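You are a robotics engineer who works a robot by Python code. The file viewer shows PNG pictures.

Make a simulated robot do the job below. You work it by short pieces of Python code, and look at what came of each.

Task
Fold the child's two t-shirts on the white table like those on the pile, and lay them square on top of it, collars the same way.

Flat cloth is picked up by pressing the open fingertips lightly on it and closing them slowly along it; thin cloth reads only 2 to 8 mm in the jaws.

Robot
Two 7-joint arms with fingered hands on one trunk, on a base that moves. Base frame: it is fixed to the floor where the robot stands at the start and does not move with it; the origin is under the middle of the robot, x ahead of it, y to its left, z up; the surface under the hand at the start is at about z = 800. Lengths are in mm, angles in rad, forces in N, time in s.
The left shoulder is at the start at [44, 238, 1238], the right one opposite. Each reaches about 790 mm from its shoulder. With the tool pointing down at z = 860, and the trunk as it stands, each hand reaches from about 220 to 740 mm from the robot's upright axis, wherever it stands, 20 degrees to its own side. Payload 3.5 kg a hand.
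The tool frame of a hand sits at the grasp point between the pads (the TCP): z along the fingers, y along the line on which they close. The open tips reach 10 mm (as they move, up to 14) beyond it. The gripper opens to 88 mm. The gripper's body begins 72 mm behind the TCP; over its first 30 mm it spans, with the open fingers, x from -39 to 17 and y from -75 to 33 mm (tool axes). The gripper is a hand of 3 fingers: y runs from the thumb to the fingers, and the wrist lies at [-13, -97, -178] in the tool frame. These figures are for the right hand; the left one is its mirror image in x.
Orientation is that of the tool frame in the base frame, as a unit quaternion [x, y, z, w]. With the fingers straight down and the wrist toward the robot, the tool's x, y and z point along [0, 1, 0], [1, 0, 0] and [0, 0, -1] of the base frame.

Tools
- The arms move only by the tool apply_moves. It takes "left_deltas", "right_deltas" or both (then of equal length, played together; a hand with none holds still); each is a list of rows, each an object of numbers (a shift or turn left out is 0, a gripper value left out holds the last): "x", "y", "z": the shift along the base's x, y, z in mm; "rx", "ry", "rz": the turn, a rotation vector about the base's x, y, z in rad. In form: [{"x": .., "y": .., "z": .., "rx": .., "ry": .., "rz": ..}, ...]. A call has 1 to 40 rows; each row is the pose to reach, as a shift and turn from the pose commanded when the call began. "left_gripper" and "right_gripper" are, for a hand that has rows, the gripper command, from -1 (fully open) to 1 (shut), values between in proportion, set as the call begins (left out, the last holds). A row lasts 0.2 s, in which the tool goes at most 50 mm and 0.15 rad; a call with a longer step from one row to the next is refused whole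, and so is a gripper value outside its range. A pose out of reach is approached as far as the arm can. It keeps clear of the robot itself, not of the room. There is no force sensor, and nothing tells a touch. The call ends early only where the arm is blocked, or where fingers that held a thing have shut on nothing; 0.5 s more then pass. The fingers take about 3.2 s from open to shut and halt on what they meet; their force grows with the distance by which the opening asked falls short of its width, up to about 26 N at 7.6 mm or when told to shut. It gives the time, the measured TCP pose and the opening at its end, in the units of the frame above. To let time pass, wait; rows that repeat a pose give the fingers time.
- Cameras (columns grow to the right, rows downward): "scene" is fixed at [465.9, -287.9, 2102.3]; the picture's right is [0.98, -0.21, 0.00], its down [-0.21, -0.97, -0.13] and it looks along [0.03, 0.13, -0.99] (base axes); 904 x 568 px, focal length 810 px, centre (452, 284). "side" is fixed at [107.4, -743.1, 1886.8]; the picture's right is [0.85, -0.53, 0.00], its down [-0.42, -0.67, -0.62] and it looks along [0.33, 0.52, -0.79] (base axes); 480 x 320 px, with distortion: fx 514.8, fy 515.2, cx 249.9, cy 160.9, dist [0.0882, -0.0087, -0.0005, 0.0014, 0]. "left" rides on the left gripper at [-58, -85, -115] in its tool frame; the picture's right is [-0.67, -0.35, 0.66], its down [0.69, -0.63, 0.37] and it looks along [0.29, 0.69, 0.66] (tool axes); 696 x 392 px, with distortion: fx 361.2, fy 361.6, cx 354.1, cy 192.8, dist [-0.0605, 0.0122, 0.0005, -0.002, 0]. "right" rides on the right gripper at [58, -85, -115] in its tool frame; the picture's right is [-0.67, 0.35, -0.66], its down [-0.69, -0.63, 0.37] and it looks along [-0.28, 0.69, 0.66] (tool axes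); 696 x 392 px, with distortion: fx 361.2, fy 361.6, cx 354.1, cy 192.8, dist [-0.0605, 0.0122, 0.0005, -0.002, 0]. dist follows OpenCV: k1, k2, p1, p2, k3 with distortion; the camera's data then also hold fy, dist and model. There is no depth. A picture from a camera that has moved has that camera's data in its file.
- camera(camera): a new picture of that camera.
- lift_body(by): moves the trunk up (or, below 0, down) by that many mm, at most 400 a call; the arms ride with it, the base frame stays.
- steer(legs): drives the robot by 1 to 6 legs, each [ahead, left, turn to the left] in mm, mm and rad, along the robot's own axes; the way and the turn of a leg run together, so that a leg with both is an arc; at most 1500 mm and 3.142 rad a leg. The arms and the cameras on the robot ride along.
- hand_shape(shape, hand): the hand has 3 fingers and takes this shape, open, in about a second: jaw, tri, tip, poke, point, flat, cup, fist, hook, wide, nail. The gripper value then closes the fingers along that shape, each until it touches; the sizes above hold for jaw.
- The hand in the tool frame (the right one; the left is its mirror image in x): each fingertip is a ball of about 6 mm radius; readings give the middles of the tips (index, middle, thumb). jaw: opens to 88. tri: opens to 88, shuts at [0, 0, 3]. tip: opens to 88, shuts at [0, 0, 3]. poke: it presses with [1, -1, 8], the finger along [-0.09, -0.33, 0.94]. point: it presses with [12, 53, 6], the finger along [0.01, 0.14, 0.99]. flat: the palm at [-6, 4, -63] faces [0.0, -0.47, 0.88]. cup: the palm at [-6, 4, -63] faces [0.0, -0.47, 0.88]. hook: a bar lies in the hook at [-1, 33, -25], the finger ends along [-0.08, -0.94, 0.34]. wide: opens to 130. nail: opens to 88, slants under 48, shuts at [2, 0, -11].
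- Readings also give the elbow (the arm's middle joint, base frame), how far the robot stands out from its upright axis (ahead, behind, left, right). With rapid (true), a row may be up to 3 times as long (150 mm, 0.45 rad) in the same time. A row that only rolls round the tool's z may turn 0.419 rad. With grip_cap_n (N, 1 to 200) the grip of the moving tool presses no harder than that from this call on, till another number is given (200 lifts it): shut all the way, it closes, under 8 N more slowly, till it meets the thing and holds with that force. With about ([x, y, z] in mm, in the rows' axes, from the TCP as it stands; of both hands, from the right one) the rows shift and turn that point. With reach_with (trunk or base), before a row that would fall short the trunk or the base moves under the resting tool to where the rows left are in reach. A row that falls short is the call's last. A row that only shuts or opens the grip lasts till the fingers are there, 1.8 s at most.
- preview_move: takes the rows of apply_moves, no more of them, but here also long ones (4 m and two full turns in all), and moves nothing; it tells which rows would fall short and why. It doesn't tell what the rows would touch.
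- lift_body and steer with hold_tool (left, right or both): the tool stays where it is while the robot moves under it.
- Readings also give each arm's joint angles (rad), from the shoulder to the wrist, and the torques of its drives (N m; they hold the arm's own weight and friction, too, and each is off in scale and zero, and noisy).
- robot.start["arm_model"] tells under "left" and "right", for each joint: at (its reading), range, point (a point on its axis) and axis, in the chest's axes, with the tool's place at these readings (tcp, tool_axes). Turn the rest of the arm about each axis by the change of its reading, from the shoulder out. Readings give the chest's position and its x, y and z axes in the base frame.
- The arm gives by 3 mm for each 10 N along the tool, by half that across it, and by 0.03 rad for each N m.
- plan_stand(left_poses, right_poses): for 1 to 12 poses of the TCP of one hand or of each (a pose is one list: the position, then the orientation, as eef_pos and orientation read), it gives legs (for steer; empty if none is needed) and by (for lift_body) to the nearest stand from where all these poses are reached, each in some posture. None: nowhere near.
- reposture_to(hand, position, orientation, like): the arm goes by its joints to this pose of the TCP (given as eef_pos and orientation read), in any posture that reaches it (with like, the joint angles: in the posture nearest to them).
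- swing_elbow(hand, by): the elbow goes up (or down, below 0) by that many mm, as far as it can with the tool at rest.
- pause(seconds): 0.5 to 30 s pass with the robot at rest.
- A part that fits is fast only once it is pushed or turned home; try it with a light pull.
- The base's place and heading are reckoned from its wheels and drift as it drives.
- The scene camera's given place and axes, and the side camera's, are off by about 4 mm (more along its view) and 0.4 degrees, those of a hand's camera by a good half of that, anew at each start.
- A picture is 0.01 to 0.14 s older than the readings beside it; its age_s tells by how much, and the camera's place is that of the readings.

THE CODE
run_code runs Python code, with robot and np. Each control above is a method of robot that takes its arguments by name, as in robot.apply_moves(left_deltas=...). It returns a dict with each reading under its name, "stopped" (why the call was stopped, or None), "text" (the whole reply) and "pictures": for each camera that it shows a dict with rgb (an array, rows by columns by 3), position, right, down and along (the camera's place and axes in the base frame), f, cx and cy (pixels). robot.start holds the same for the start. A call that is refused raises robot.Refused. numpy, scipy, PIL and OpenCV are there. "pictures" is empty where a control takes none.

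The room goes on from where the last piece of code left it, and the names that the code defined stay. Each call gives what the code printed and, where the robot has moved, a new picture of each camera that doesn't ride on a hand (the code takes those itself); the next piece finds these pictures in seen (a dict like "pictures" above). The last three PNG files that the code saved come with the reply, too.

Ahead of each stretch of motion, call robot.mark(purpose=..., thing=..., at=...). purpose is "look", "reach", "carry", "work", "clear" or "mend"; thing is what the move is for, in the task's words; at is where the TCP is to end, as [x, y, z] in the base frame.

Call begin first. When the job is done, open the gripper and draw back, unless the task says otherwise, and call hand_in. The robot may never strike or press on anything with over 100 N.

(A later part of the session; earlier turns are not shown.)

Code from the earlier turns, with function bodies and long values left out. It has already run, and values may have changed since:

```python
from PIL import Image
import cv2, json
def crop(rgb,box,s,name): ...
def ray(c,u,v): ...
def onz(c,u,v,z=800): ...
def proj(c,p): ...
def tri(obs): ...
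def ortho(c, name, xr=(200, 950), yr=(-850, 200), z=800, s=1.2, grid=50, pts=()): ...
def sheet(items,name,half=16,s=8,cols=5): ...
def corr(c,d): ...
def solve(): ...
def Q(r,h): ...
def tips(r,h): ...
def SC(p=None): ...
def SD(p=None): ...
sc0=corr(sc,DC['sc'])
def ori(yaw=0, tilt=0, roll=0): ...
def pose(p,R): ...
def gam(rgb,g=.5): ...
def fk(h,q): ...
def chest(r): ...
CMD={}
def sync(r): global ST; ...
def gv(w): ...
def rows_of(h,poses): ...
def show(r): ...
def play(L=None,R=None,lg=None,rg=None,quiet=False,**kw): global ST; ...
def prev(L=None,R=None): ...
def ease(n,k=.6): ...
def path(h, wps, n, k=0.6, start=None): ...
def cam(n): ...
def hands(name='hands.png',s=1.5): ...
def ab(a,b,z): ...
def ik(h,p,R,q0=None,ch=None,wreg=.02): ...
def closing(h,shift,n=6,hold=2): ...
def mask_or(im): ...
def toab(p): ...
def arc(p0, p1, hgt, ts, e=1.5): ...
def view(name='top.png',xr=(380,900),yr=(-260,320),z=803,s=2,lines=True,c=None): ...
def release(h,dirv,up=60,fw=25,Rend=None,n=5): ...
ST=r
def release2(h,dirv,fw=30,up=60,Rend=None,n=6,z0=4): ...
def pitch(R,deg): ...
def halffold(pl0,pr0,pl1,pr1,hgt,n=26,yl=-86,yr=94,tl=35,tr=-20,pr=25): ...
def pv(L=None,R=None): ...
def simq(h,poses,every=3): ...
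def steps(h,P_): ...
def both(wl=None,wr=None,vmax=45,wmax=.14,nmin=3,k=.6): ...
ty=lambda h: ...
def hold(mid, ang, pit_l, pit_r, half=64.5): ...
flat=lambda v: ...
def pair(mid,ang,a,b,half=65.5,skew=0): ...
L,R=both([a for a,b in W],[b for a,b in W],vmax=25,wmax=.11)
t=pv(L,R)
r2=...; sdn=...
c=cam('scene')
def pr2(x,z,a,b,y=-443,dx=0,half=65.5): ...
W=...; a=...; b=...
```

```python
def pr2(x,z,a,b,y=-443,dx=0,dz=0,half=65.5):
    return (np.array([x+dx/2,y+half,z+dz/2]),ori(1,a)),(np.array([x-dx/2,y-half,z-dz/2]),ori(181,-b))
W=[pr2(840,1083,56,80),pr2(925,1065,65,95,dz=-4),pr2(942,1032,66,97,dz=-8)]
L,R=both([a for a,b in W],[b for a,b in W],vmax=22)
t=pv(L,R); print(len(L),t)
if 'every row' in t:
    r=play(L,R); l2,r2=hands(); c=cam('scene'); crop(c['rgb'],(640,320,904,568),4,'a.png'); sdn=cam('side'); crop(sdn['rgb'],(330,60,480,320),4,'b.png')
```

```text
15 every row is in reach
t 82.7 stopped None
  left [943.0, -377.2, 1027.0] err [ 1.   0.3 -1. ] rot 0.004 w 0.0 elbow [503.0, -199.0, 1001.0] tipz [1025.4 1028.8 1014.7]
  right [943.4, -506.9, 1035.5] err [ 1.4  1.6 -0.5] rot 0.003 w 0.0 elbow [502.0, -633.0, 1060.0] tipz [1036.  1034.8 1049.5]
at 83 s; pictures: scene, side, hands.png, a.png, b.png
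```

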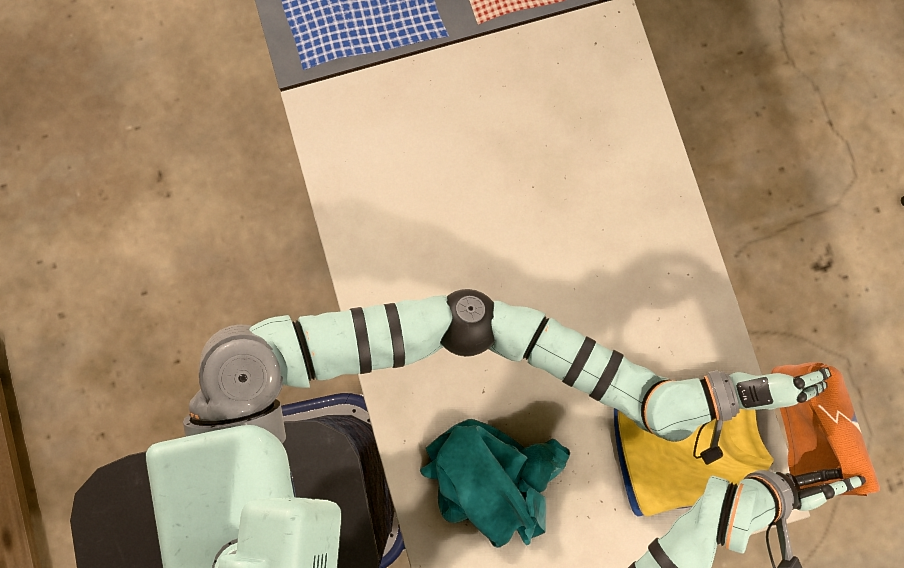

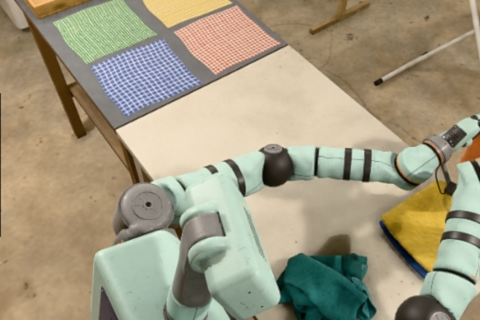

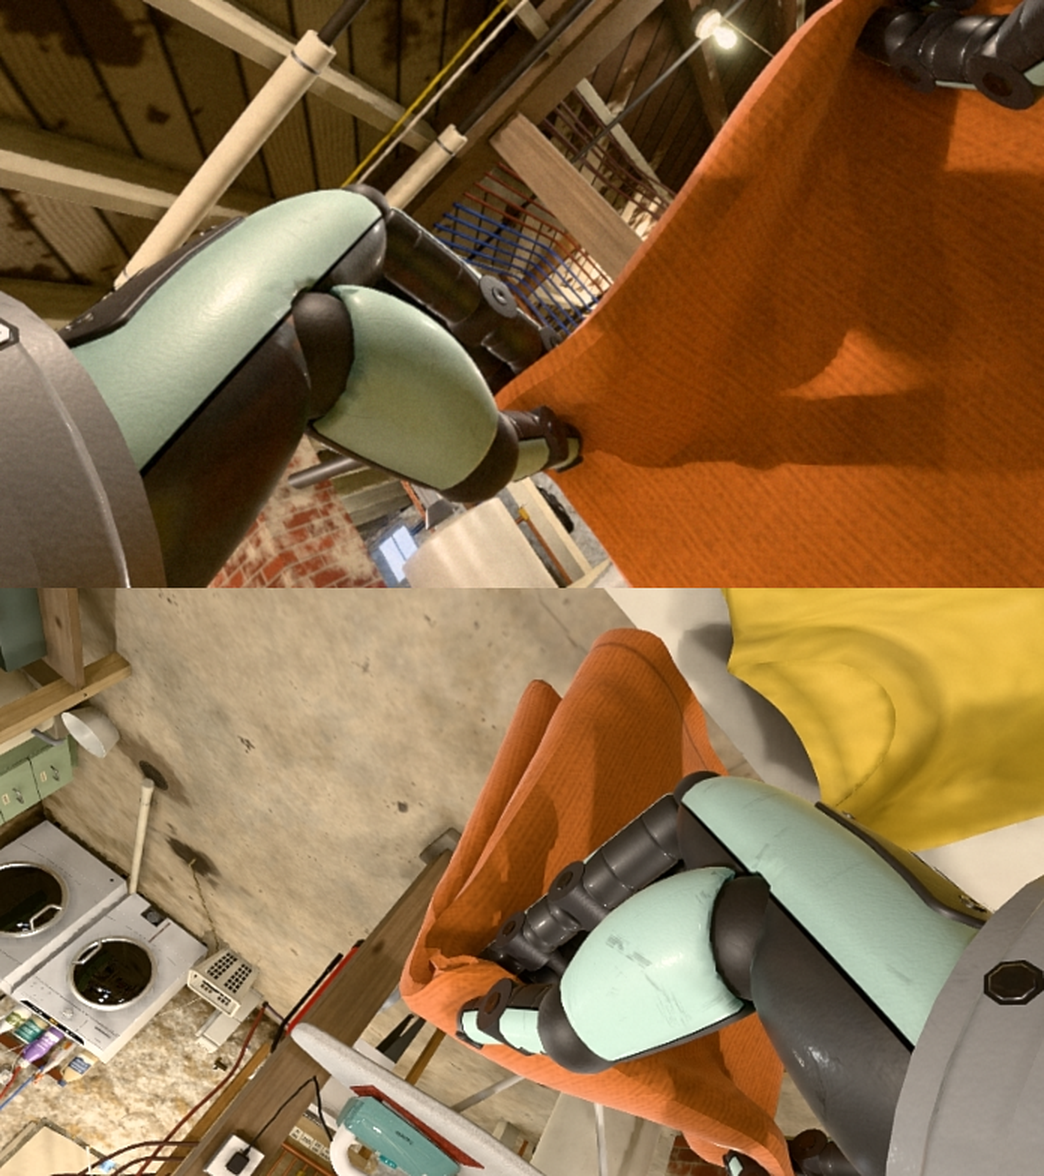

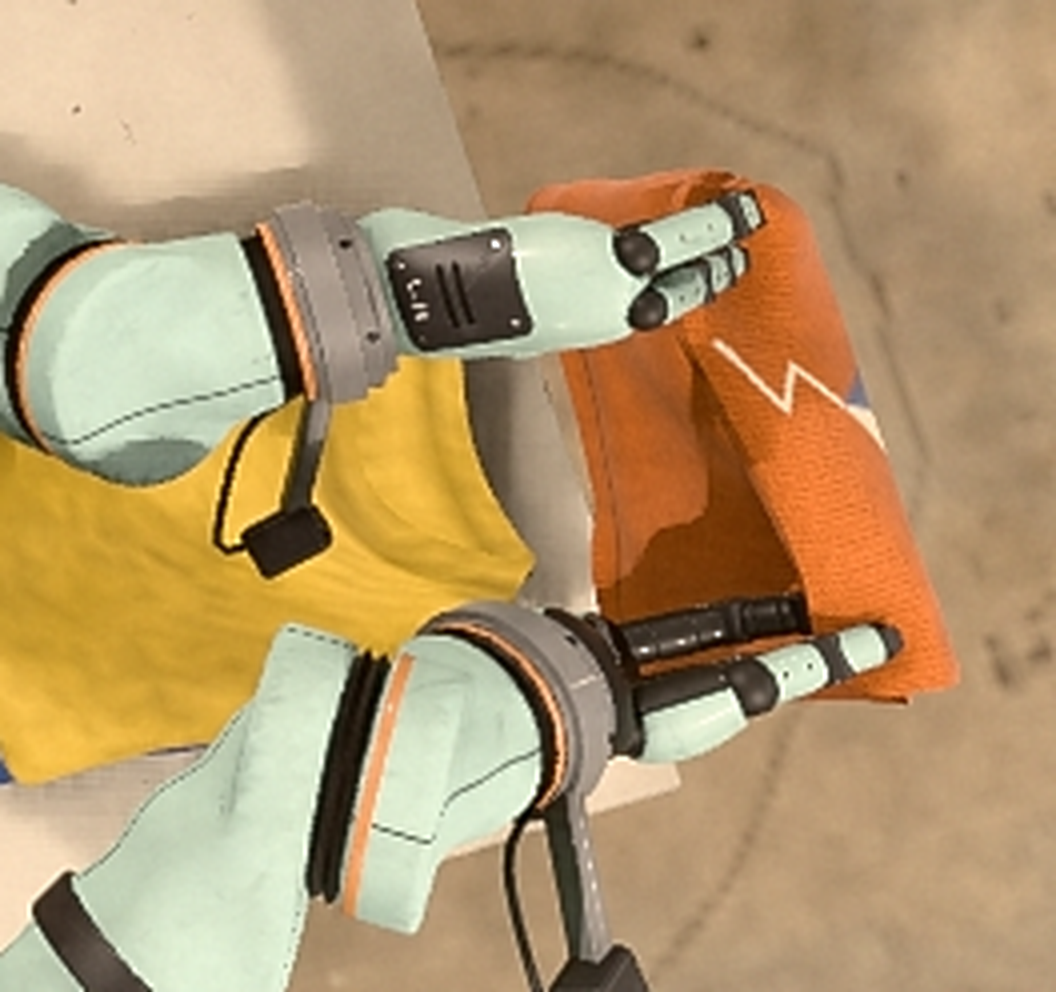

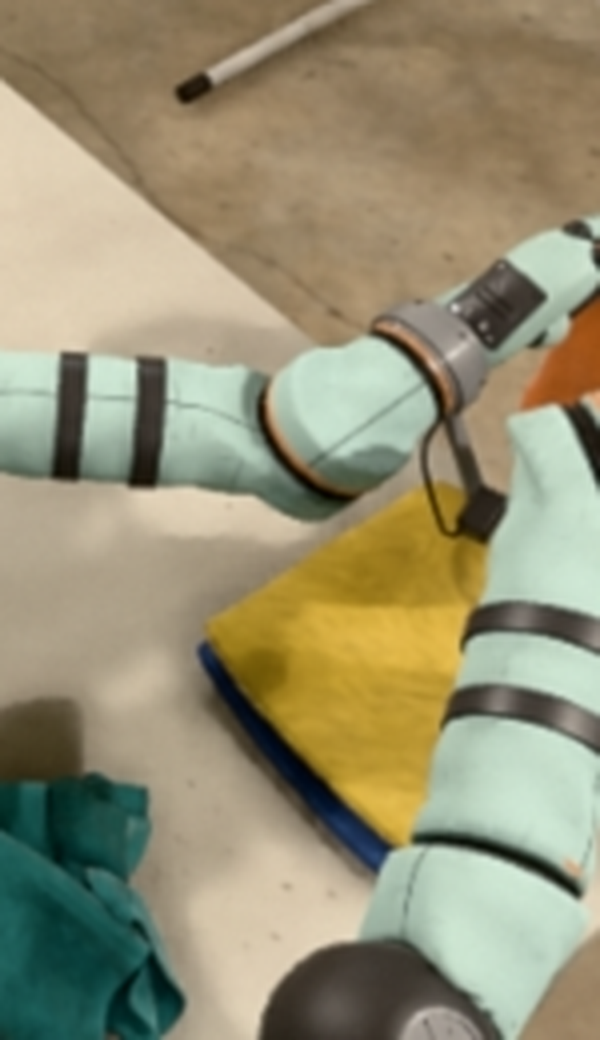

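```python
OFF=np.array([-2,-4,0.])
im=cv2.resize(r2['rgb'],None,fx=1.5,fy=1.5,interpolation=cv2.INTER_CUBIC)
for z,col in ((815,(255,0,0)),(835,(0,255,0)),(855,(0,0,255))):
    for u,v in [(565,380),(582,450),(594,520),(594,580)]:
        p=onz(c,640+u/4,320+v/4,z)+OFF; q=proj(r2,p)*1.5; cv2.circle(im,(int(q[0]),int(q[1])),3,col,-1)
    print(z,p)
Image.fromarray(im).save('a.png')
W=[pr2(930,1012,65,96,dz=-8),pr2(895,995,62,92,dz=-7,dx=3),pr2(845,962,57,84,dz=-5,dx=6),pr2(795,920,48,72,dz=-2,dx=8),pr2(755,888,40,60,dx=9)]
L,R=both([a for a,b in W],[b for a,b in W],vmax=17)
print(len(L),pv(L,R)); simq('left',L,5); simq('right',R,10)
```

```text
815 [ 952.56433796 -506.41552425  815.        ]
835 [ 944.96845966 -503.0545921   835.        ]
855 [ 937.37258135 -499.69365995  855.        ]
21 every row is in reach
left 4 [ 1.51  0.46 -0.93  1.05 -0.29 -0.98  1.87] 0.0 [ 500. -176.  975.]
left 9 [ 1.36  0.53 -0.88  1.41 -0.1  -1.21  1.75] 0.0 [ 483. -140.  939.]
left 14 [ 1.23  0.55 -0.83  1.65  0.1  -1.42  1.67] 0.0 [ 465. -124.  908.]
left 19 [ 1.15  0.53 -0.8   1.77  0.24 -1.57  1.64] 0.0 [ 452. -119.  887.]
left 20 [ 1.14  0.53 -0.79  1.78  0.26 -1.58  1.63] 0.0 [ 450. -119.  885.]
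right 9 [ 1.56  0.52 -0.79  1.29  1.06 -1.64 -1.76] 0.0 [ 499. -707.  997.]
right 19 [ 1.47  0.55 -0.8   1.48  1.57 -2.07 -1.47] 0.0 [ 491. -725.  977.]
right 20 [ 1.47  0.56 -0.81  1.48  1.6  -2.08 -1.45] 0.0 [ 491. -726.  977.]
at 83 s; pictures: scene, side, a.png
```

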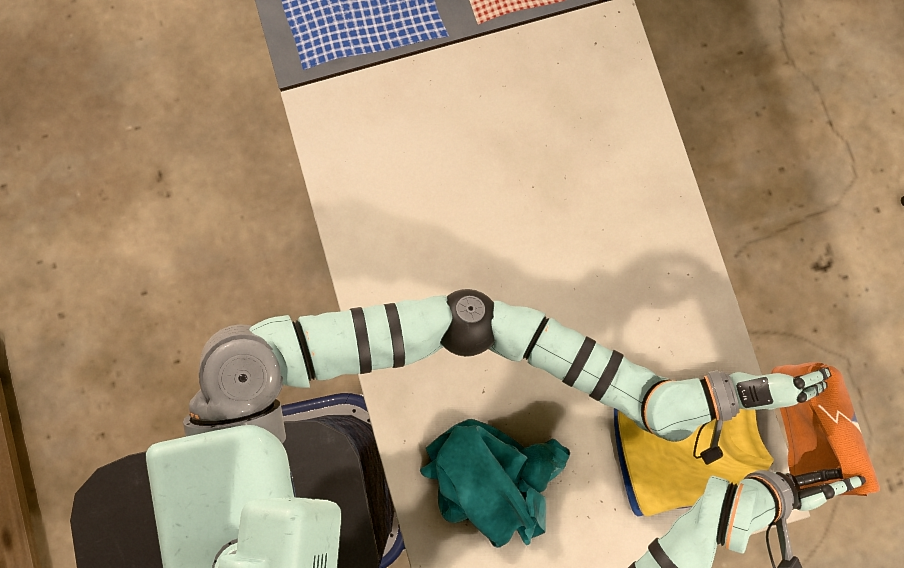

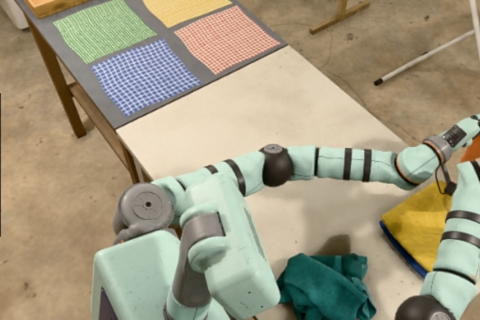

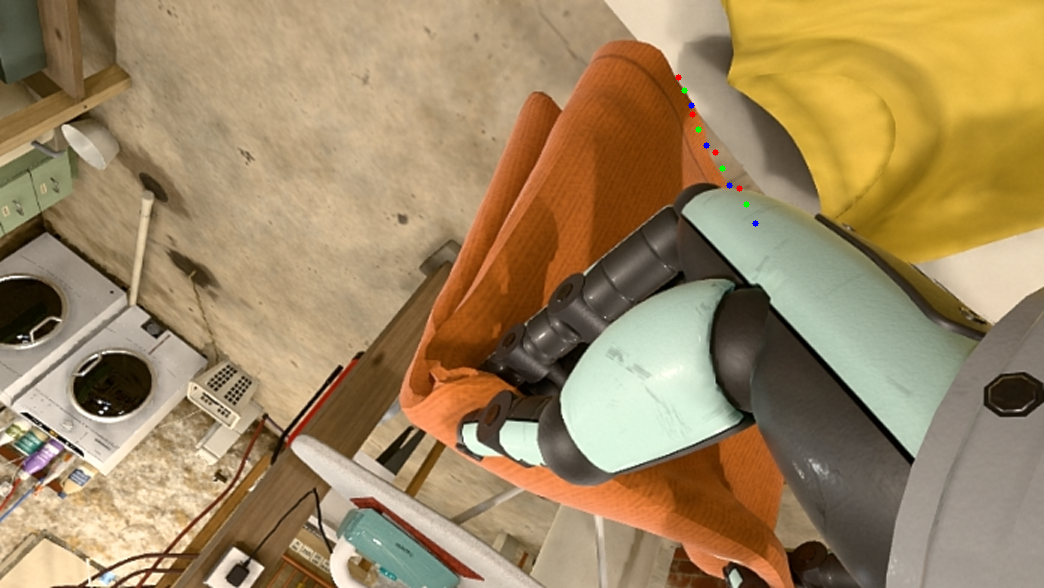

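```python
r=play(L[:12],R[:12]); l2,r2=hands(); c=cam('scene'); crop(c['rgb'],(600,320,864,568),4,'a.png')
```

```text
t 86.8 stopped None
  left [832.4, -376.2, 948.1] err [-0.2  1.3  0.7] rot 0.003 w 0.0 elbow [473.0, -129.0, 928.9] tipz [946.6 947.3 936.6]
  right [820.6, -506.7, 947.4] err [-0.5  1.8  0. ] rot 0.009 w 0.0 elbow [493.0, -712.0, 988.0] tipz [946.5 946.5 959.1]
at 87 s; pictures: scene, side, hands.png, a.png
```

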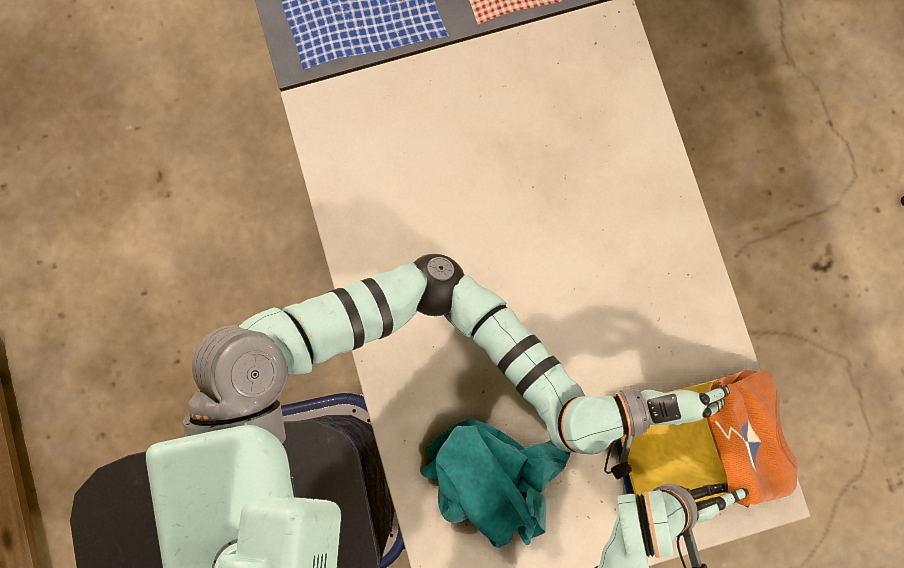

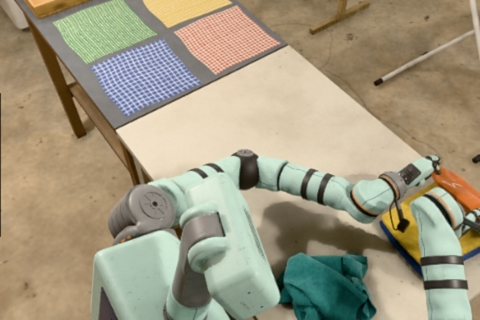

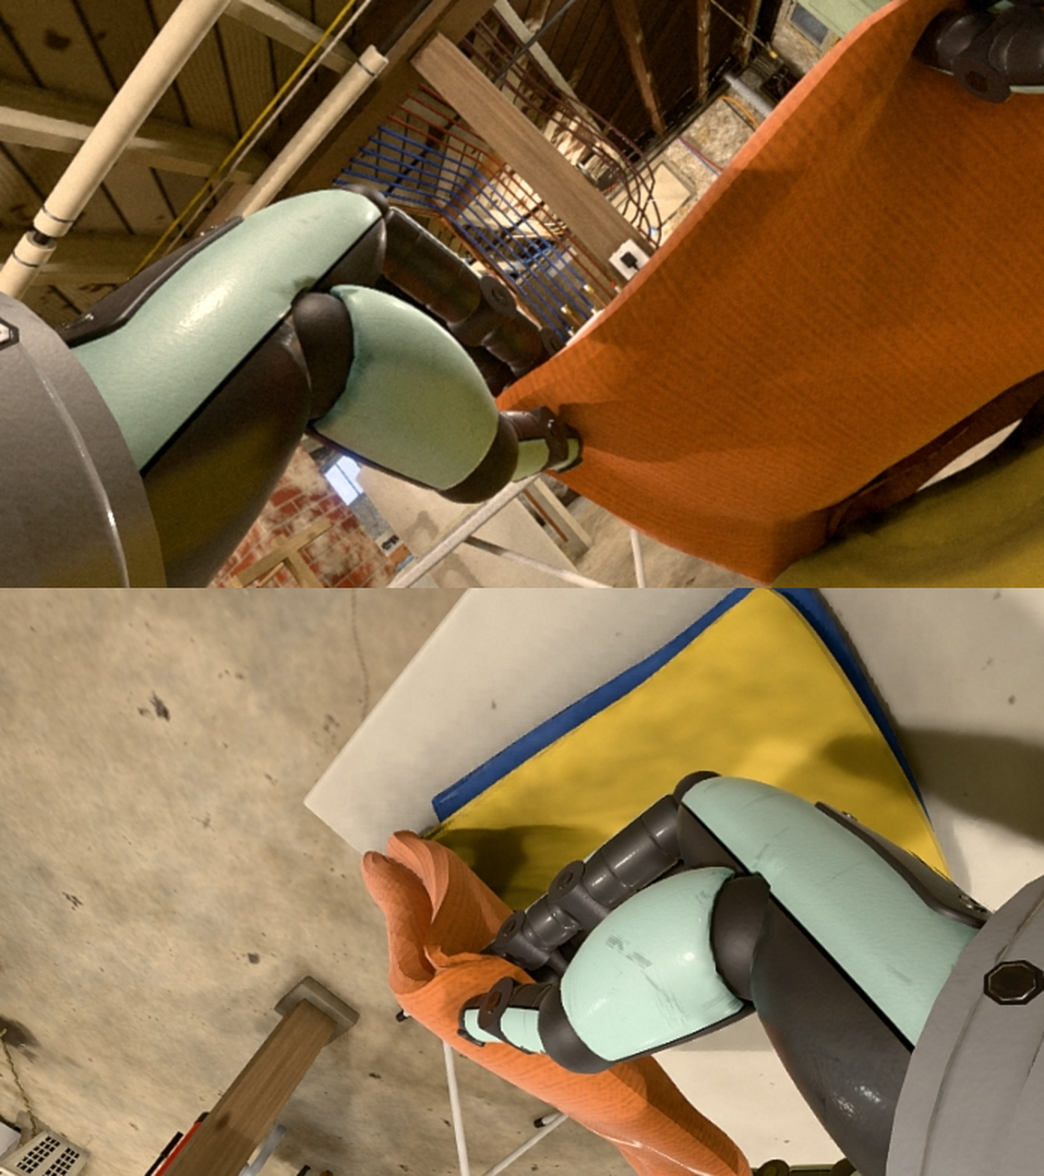

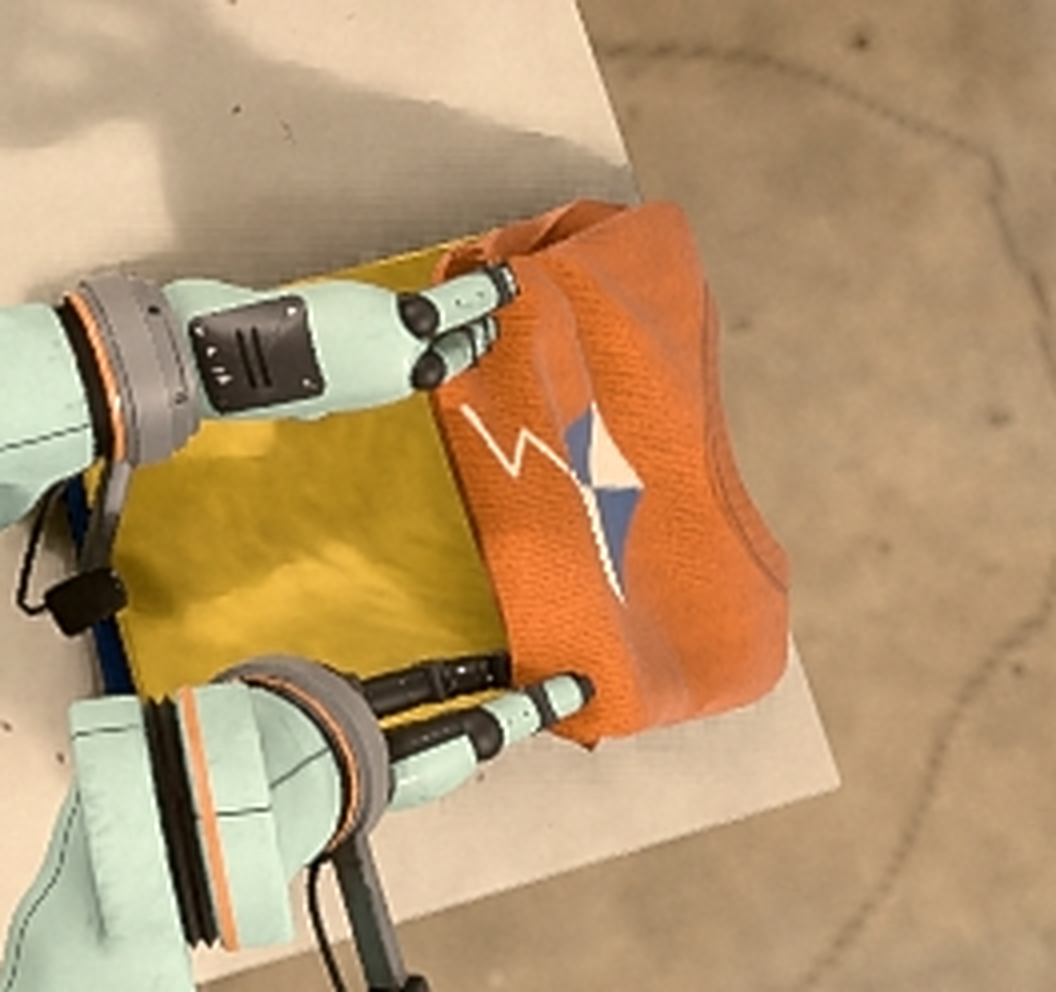

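```python
r=play(L[12:],R[12:]); l2,r2=hands(); c=cam('scene')
YEL=np.array([[710,-354],[908,-349],[927,-387],[915,-437],[927,-486],[906,-527],[710,-526]],float)
def pileview(c,z=845,name='a.png',s=3):
    xr=(640,1000); yr=(-620,-280); im=ortho(c,None,xr=xr,yr=yr,z=z,s=s)
    pts=np.array([[(yr[1]-p[1])*s,(xr[1]-p[0])*s] for p in YEL],np.int32); cv2.polylines(im,[pts],True,(0,0,255),1)
    Image.fromarray(im).save(name)
pileview(c)
```

```text
t 89.2 stopped None
  left [759.3, -375.8, 888.9] err [-0.2  1.7  0.9] rot 0.004 w 0.0 elbow [447.0, -117.0, 888.0] tipz [886.  887.6 879. ]
  right [750.0, -506.7, 888.2] err [-0.5  1.8  0.2] rot 0.005 w 0.0 elbow [487.0, -723.0, 975.0] tipz [886.8 886.2 898.2]
at 90 s; pictures: scene, side, hands.png, a.png
```

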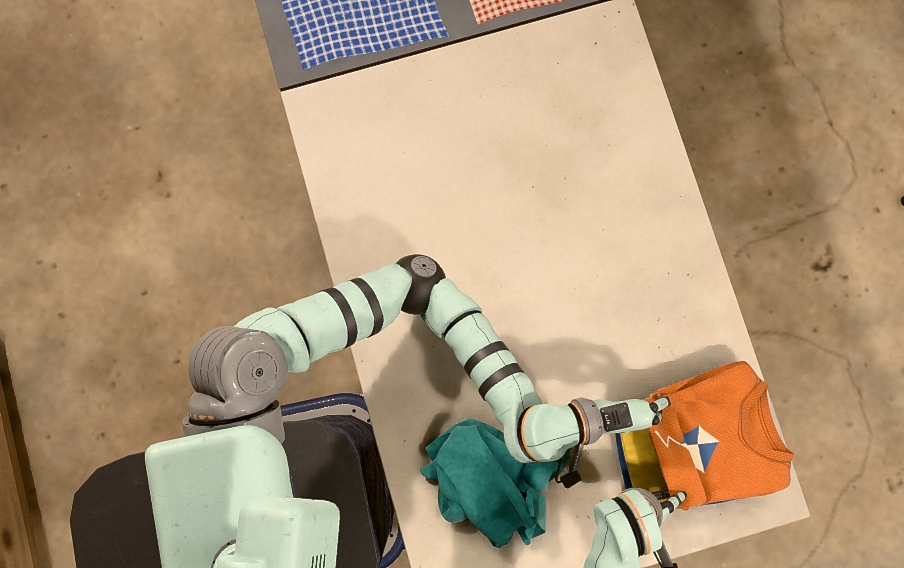

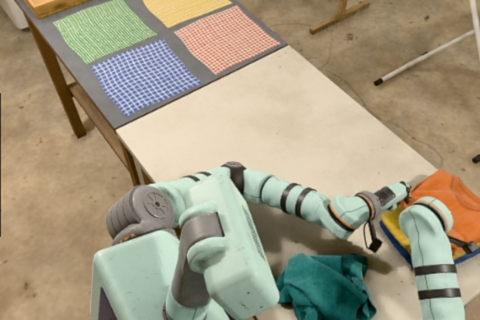

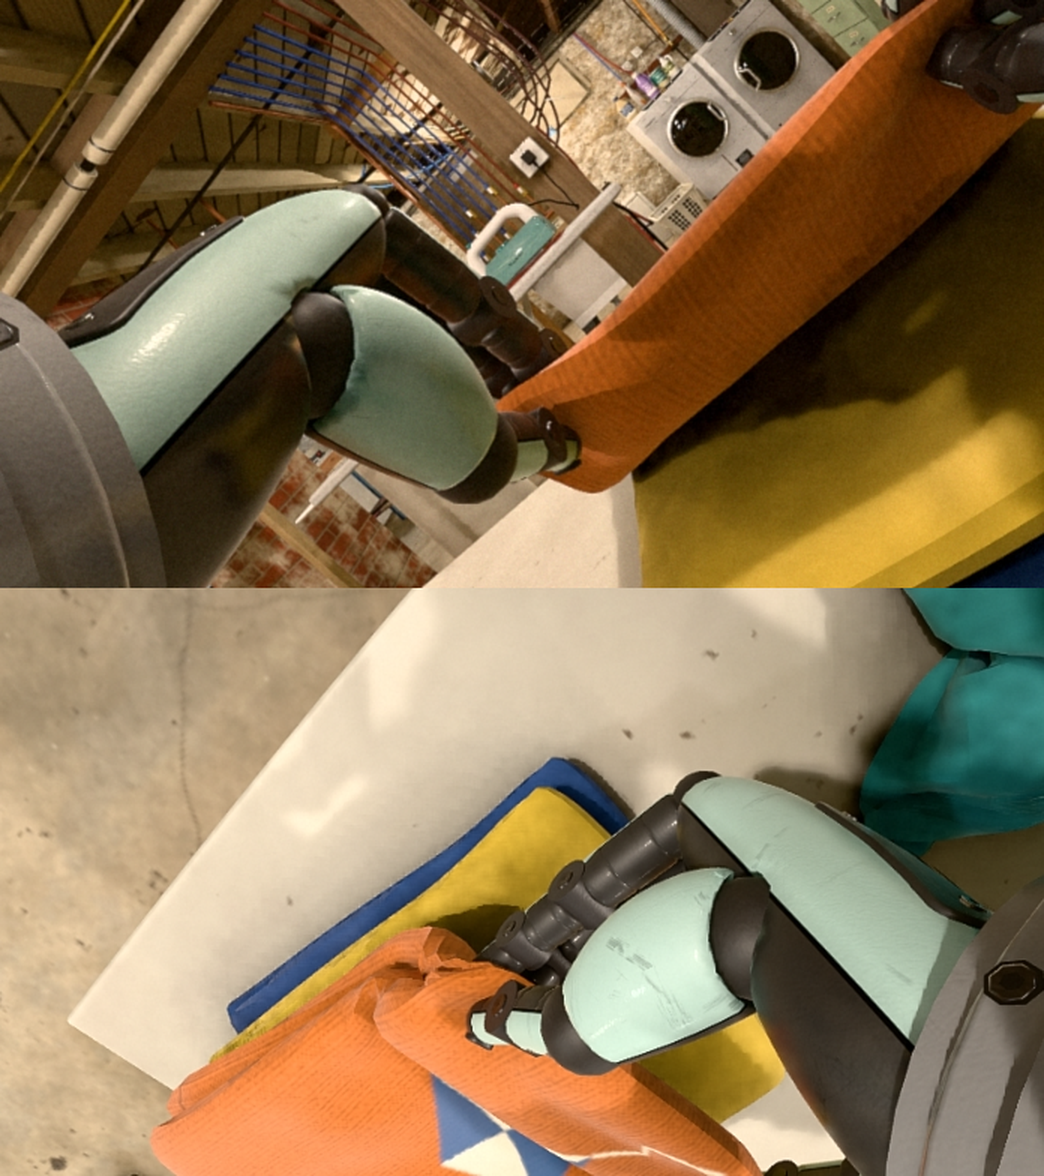

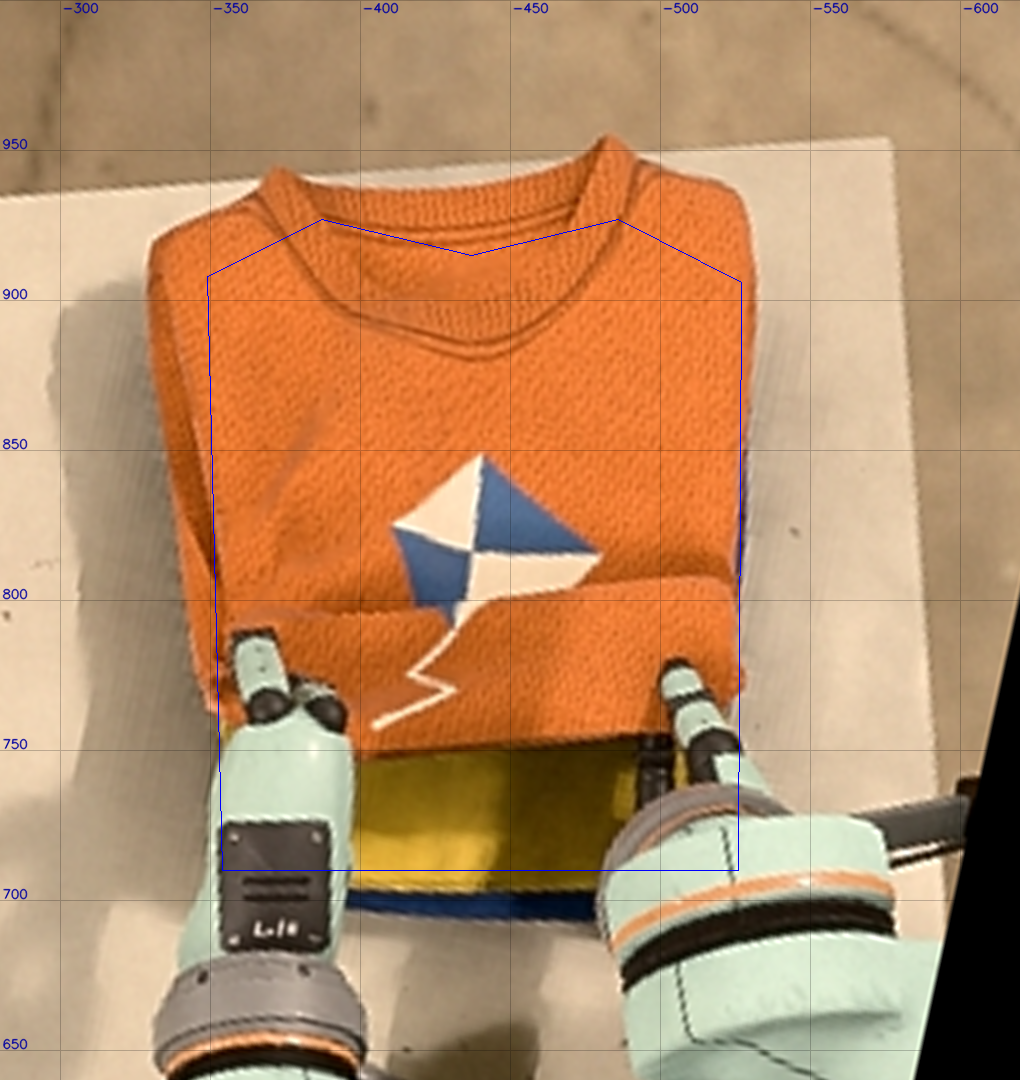

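```python
W=[pr2(738,874,40,60,dx=13,y=-445),pr2(722,865,40,60,dx=16,y=-446,dz=3)]
L,R=both([a for a,b in W],[b for a,b in W],vmax=9)
print(len(L),pv(L,R)); simq('left',L,50)
r=play(L,R); l2,r2=hands(); c=cam('scene'); pileview(c,z=850)
```

```text
7 every row is in reach
left 6 [ 1.07  0.53 -0.83  1.87  0.21 -1.64  1.68] 0.0 [ 434. -115.  867.]
t 94.6 stopped None
  left [729.6, -378.8, 867.4] err [-0.4  1.7  0.9] rot 0.003 w 0.0 elbow [432.0, -113.0, 869.0] tipz [864.5 866.1 858.2]
  right [713.1, -510.2, 864.0] err [-0.9  1.3  0.5] rot 0.005 w 0.0 elbow [477.0, -744.0, 958.0] tipz [863.4 859.3 873. ]
at 95 s; pictures: scene, side, hands.png, a.png
```

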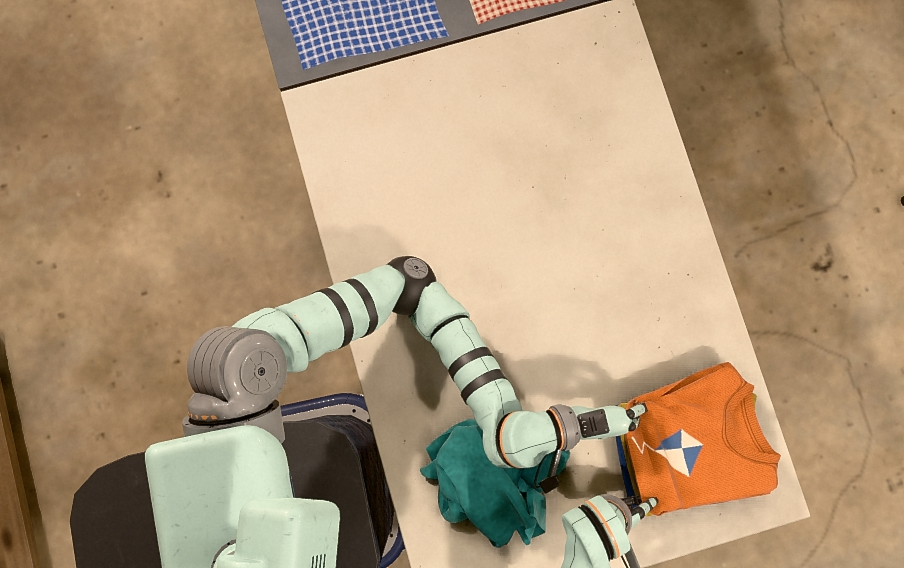

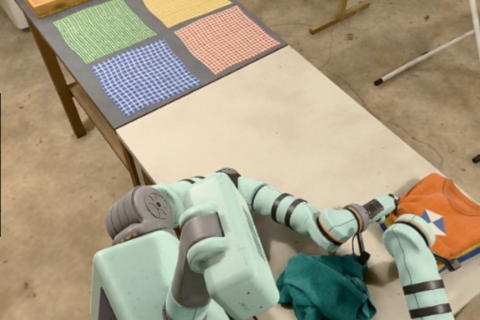

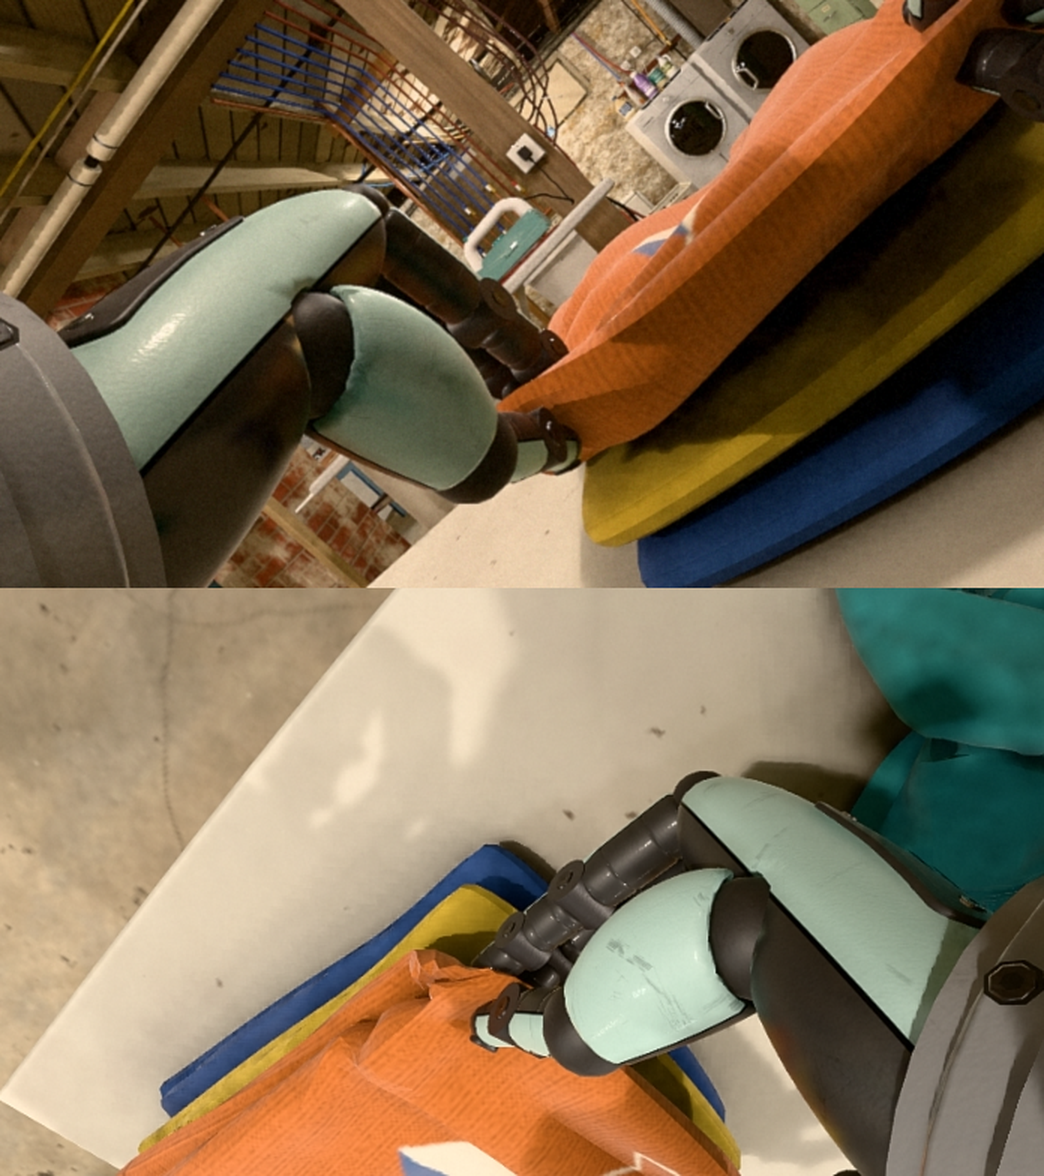

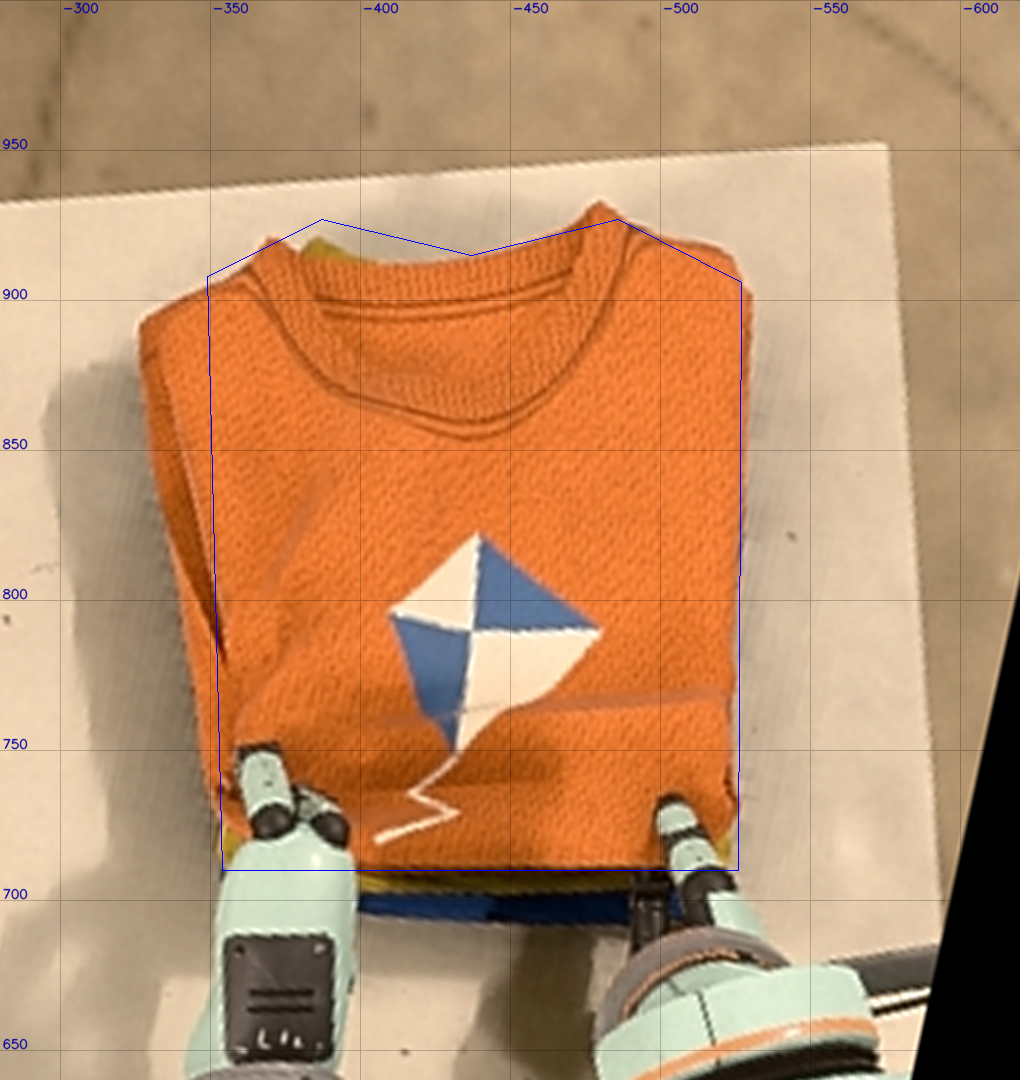

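```python
L,R=both([(CMD['left'][0]+[0,-2,-3],CMD['left'][1])],[(CMD['right'][0]+[-9,-2,-1],CMD['right'][1])],vmax=4)
r=play(L,R,quiet=True)
def slide_out(h,back=45,up=70,Rend=None,side=0):
    p,R_=CMD[h]; rows=[(p,R_)]*2+[(p+[-3,0,0],R_)]
    return rows+path(h,[(p+[-back*.7,side*.3,4],R_),(p+[-back-15,side,up],Rend or R_)],8,start=rows[-1])
L=slide_out('left',Rend=ori(1,25),side=10); R=slide_out('right',Rend=ori(165,-45),side=-10)
t=pv(L,R); print(t,steps('right',R))
robot.mark(purpose='clear',thing='orange t-shirt on the pile',at=[float(v) for v in L[-1][0]])
if 'every row' in t:
    r=play(L,R,lg=gv(22),rg=gv(22)); l2,r2=hands(); c=cam('scene'); pileview(c,z=850)
```

```text
every row is in reach (np.float64(15.598605506624272), 0.07888357071409985)
t 101.9 stopped stopped in row 6 (left hand): the arm was blocked; the commanded pose is now the measured one
  left [719.7, -379.3, 868.0] err [ 49.7  -6.8 -65.5] rot 0.265 w 15.6 elbow [427.0, -112.0, 865.0] tipz [875.1 875.3 860.5]
  right [687.8, -513.7, 863.7] err [ 42.8   9.8 -68.8] rot 0.382 w 24.2 elbow [473.0, -757.0, 957.9] tipz [847.6 847.5 879.5]
clock: 101.9
left_eef_pos: [719.7, -379.3, 868.0]
left_orientation: [0.658, 0.67, 0.246, 0.24]
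left_width: 15.6
left_shape: jaw
left_fingertips: [[-4.5, 15.0, 3.4], [8.6, 14.2, 2.5], [-0.1, -9.2, 2.1]]
left_joint angles: [1.045, 0.532, -0.822, 1.918, 0.213, -1.681, 1.689]
left_joint torques: [10.9, 3.31, 3.42, 2.91, -0.45, -0.03, 0.17]
left_elbow: [427.0, -112.0, 865.0]
right_eef_pos: [687.8, -513.7, 863.7]
right_orientation: [0.616, -0.608, 0.35, -0.358]
right_width: 24.2
right_shape: jaw
right_fingertips: [[5.6, 17.3, 2.1], [-10.1, 16.9, 3.1], [-0.3, -18.9, 1.2]]
right_joint angles: [1.37, 0.634, -0.852, 1.782, 1.649, -2.168, -1.213]
right_joint torques: [9.36, 4.78, 6.97, 0.55, -0.09, -0.17, -0.06]
right_elbow: [473.0, -757.0, 957.9]
left joints allow a turn about the tool's z of: [1.571, -0.698]
right joints allow a turn about the tool's z of: [2.443, -0.873]
trunk travel left (down, up): [-134.0, 320.0]
robot x, y, heading: [86.4, -436.2, -0.01]
stands out: [660.0, 260.0, 390.0, 390.0]
chest position: [143.2, -433.0, 1049.2]
chest axes: [[0.9627, -0.0087, -0.2703], [0.0092, 1.0, 0.0006], [0.2703, -0.0031, 0.9628]]
stopped in row 6 (left hand): the arm was blocked; the commanded pose is now the measured one
at 103 s; pictures: scene, side, hands.png, a.png
```

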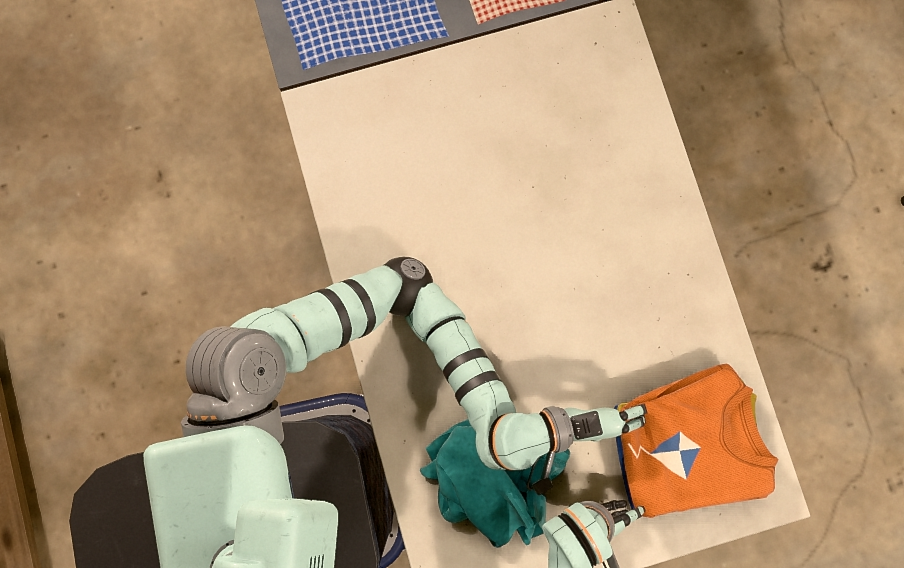

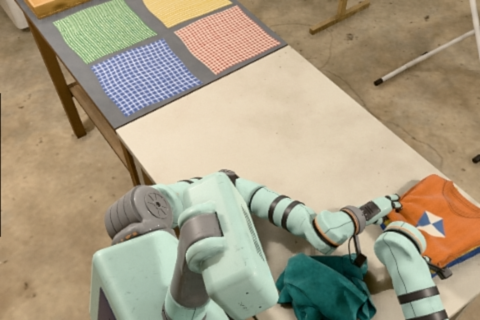

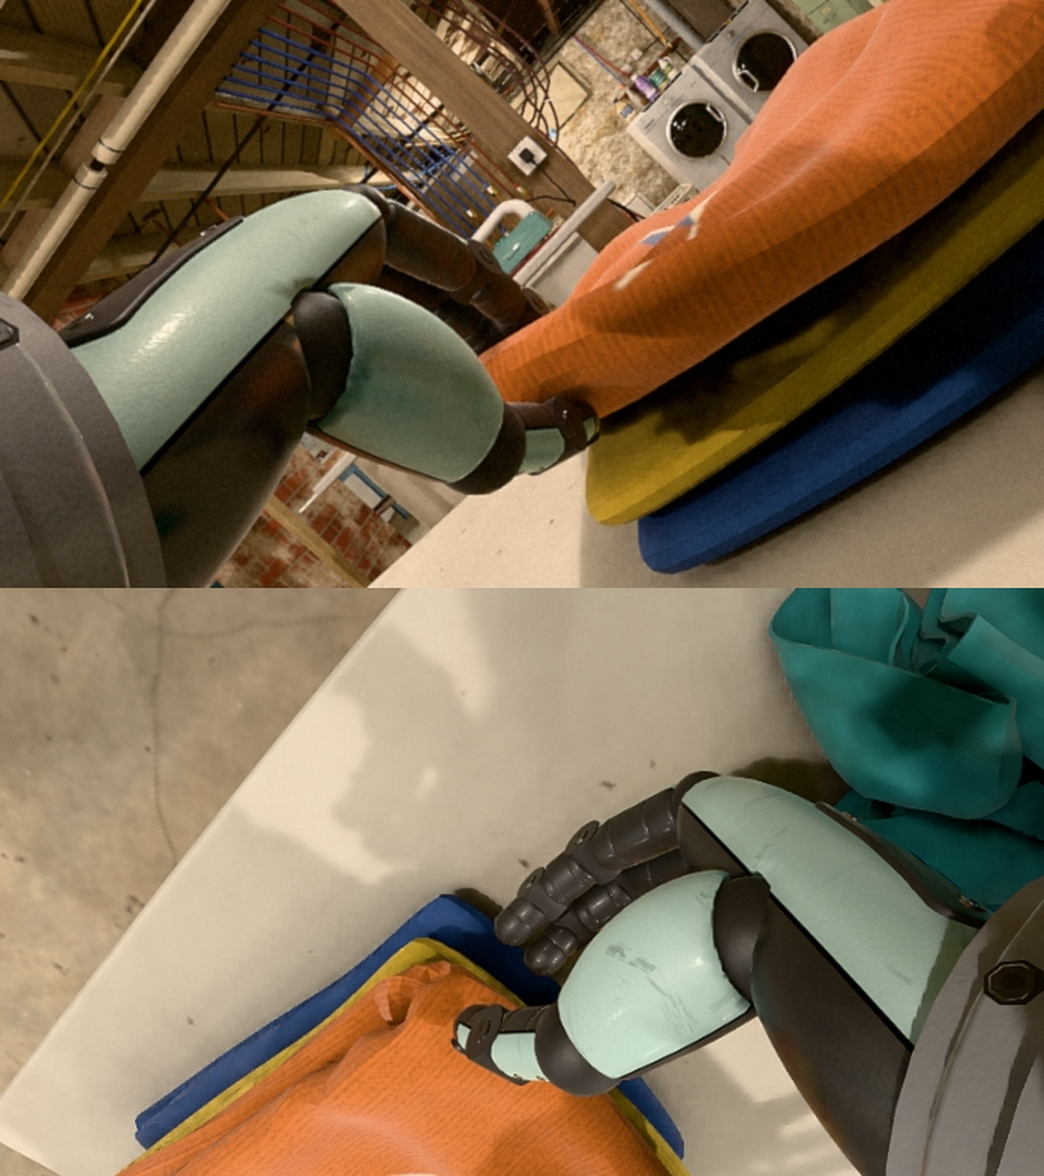

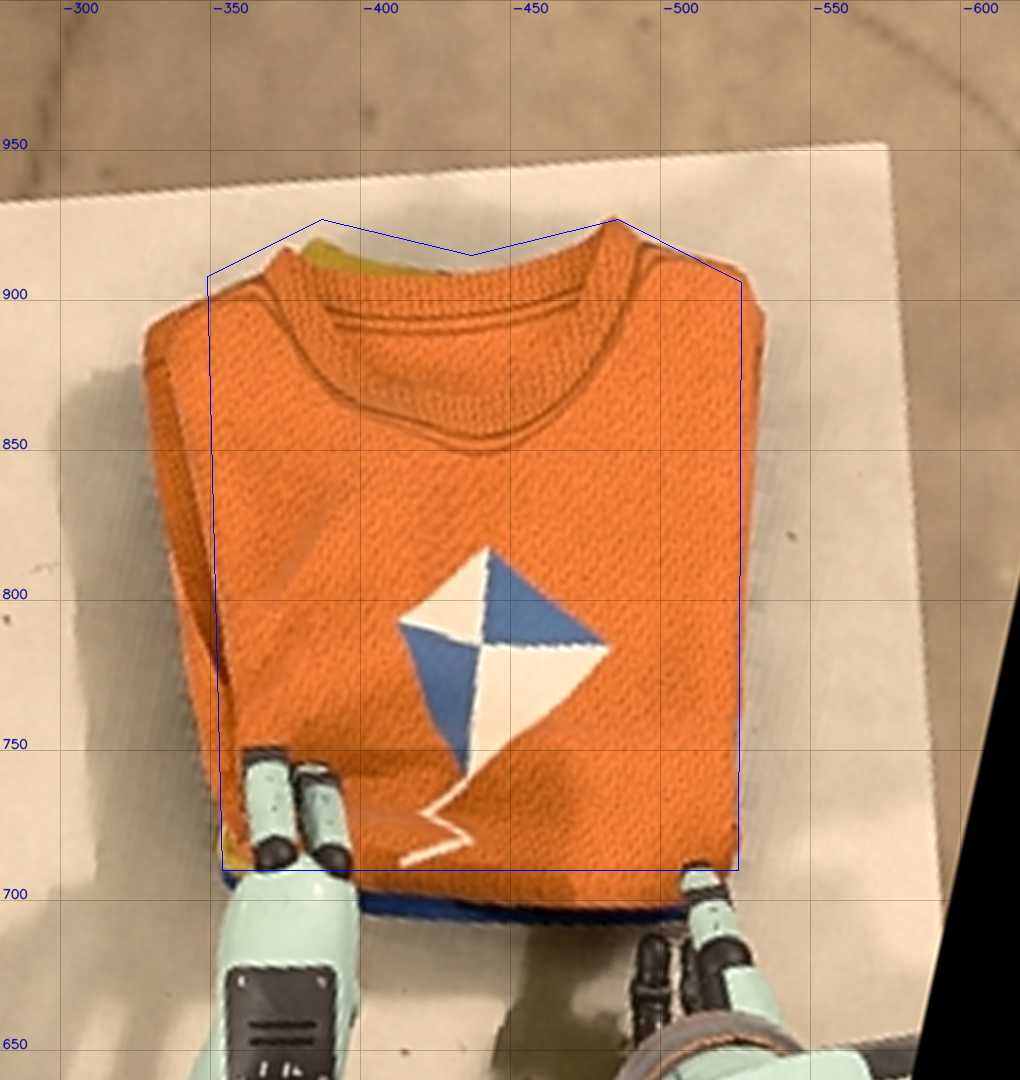

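```python
l2=cam('left'); sdn=cam('side'); c=cam('scene')
crop(gam(l2['rgb'],.7),(260,150,520,392),4.5,'a.png')
crop(gam(sdn['rgb'],.8),(210,150,480,320),4.5,'b.png')
crop(gam(c['rgb'],.8),(380,240,720,560),3.5,'c.png')
print(tips(ST,'left'),l2['position'])
cp,cR=chest(ST); print((cp+fk('left',ST['left_joint angles'])[2]@cR.T).round(0))
```

```text
[[ 733.43385108 -383.55696514  875.07598632]
 [ 731.9951467  -370.48215964  875.2749611 ]
 [ 714.03148943 -379.49078782  860.45734875]] [ 582.  -441.1  901. ]
[[ 181. -259. 1040.]
 [ 200. -195. 1045.]
 [ 264. -163.  990.]
 [ 429. -111.  865.]
 [ 477. -193.  880.]
 [ 528. -369.  944.]
 [ 582. -368.  932.]]
at 106 s; pictures: a.png, b.png, c.png
```

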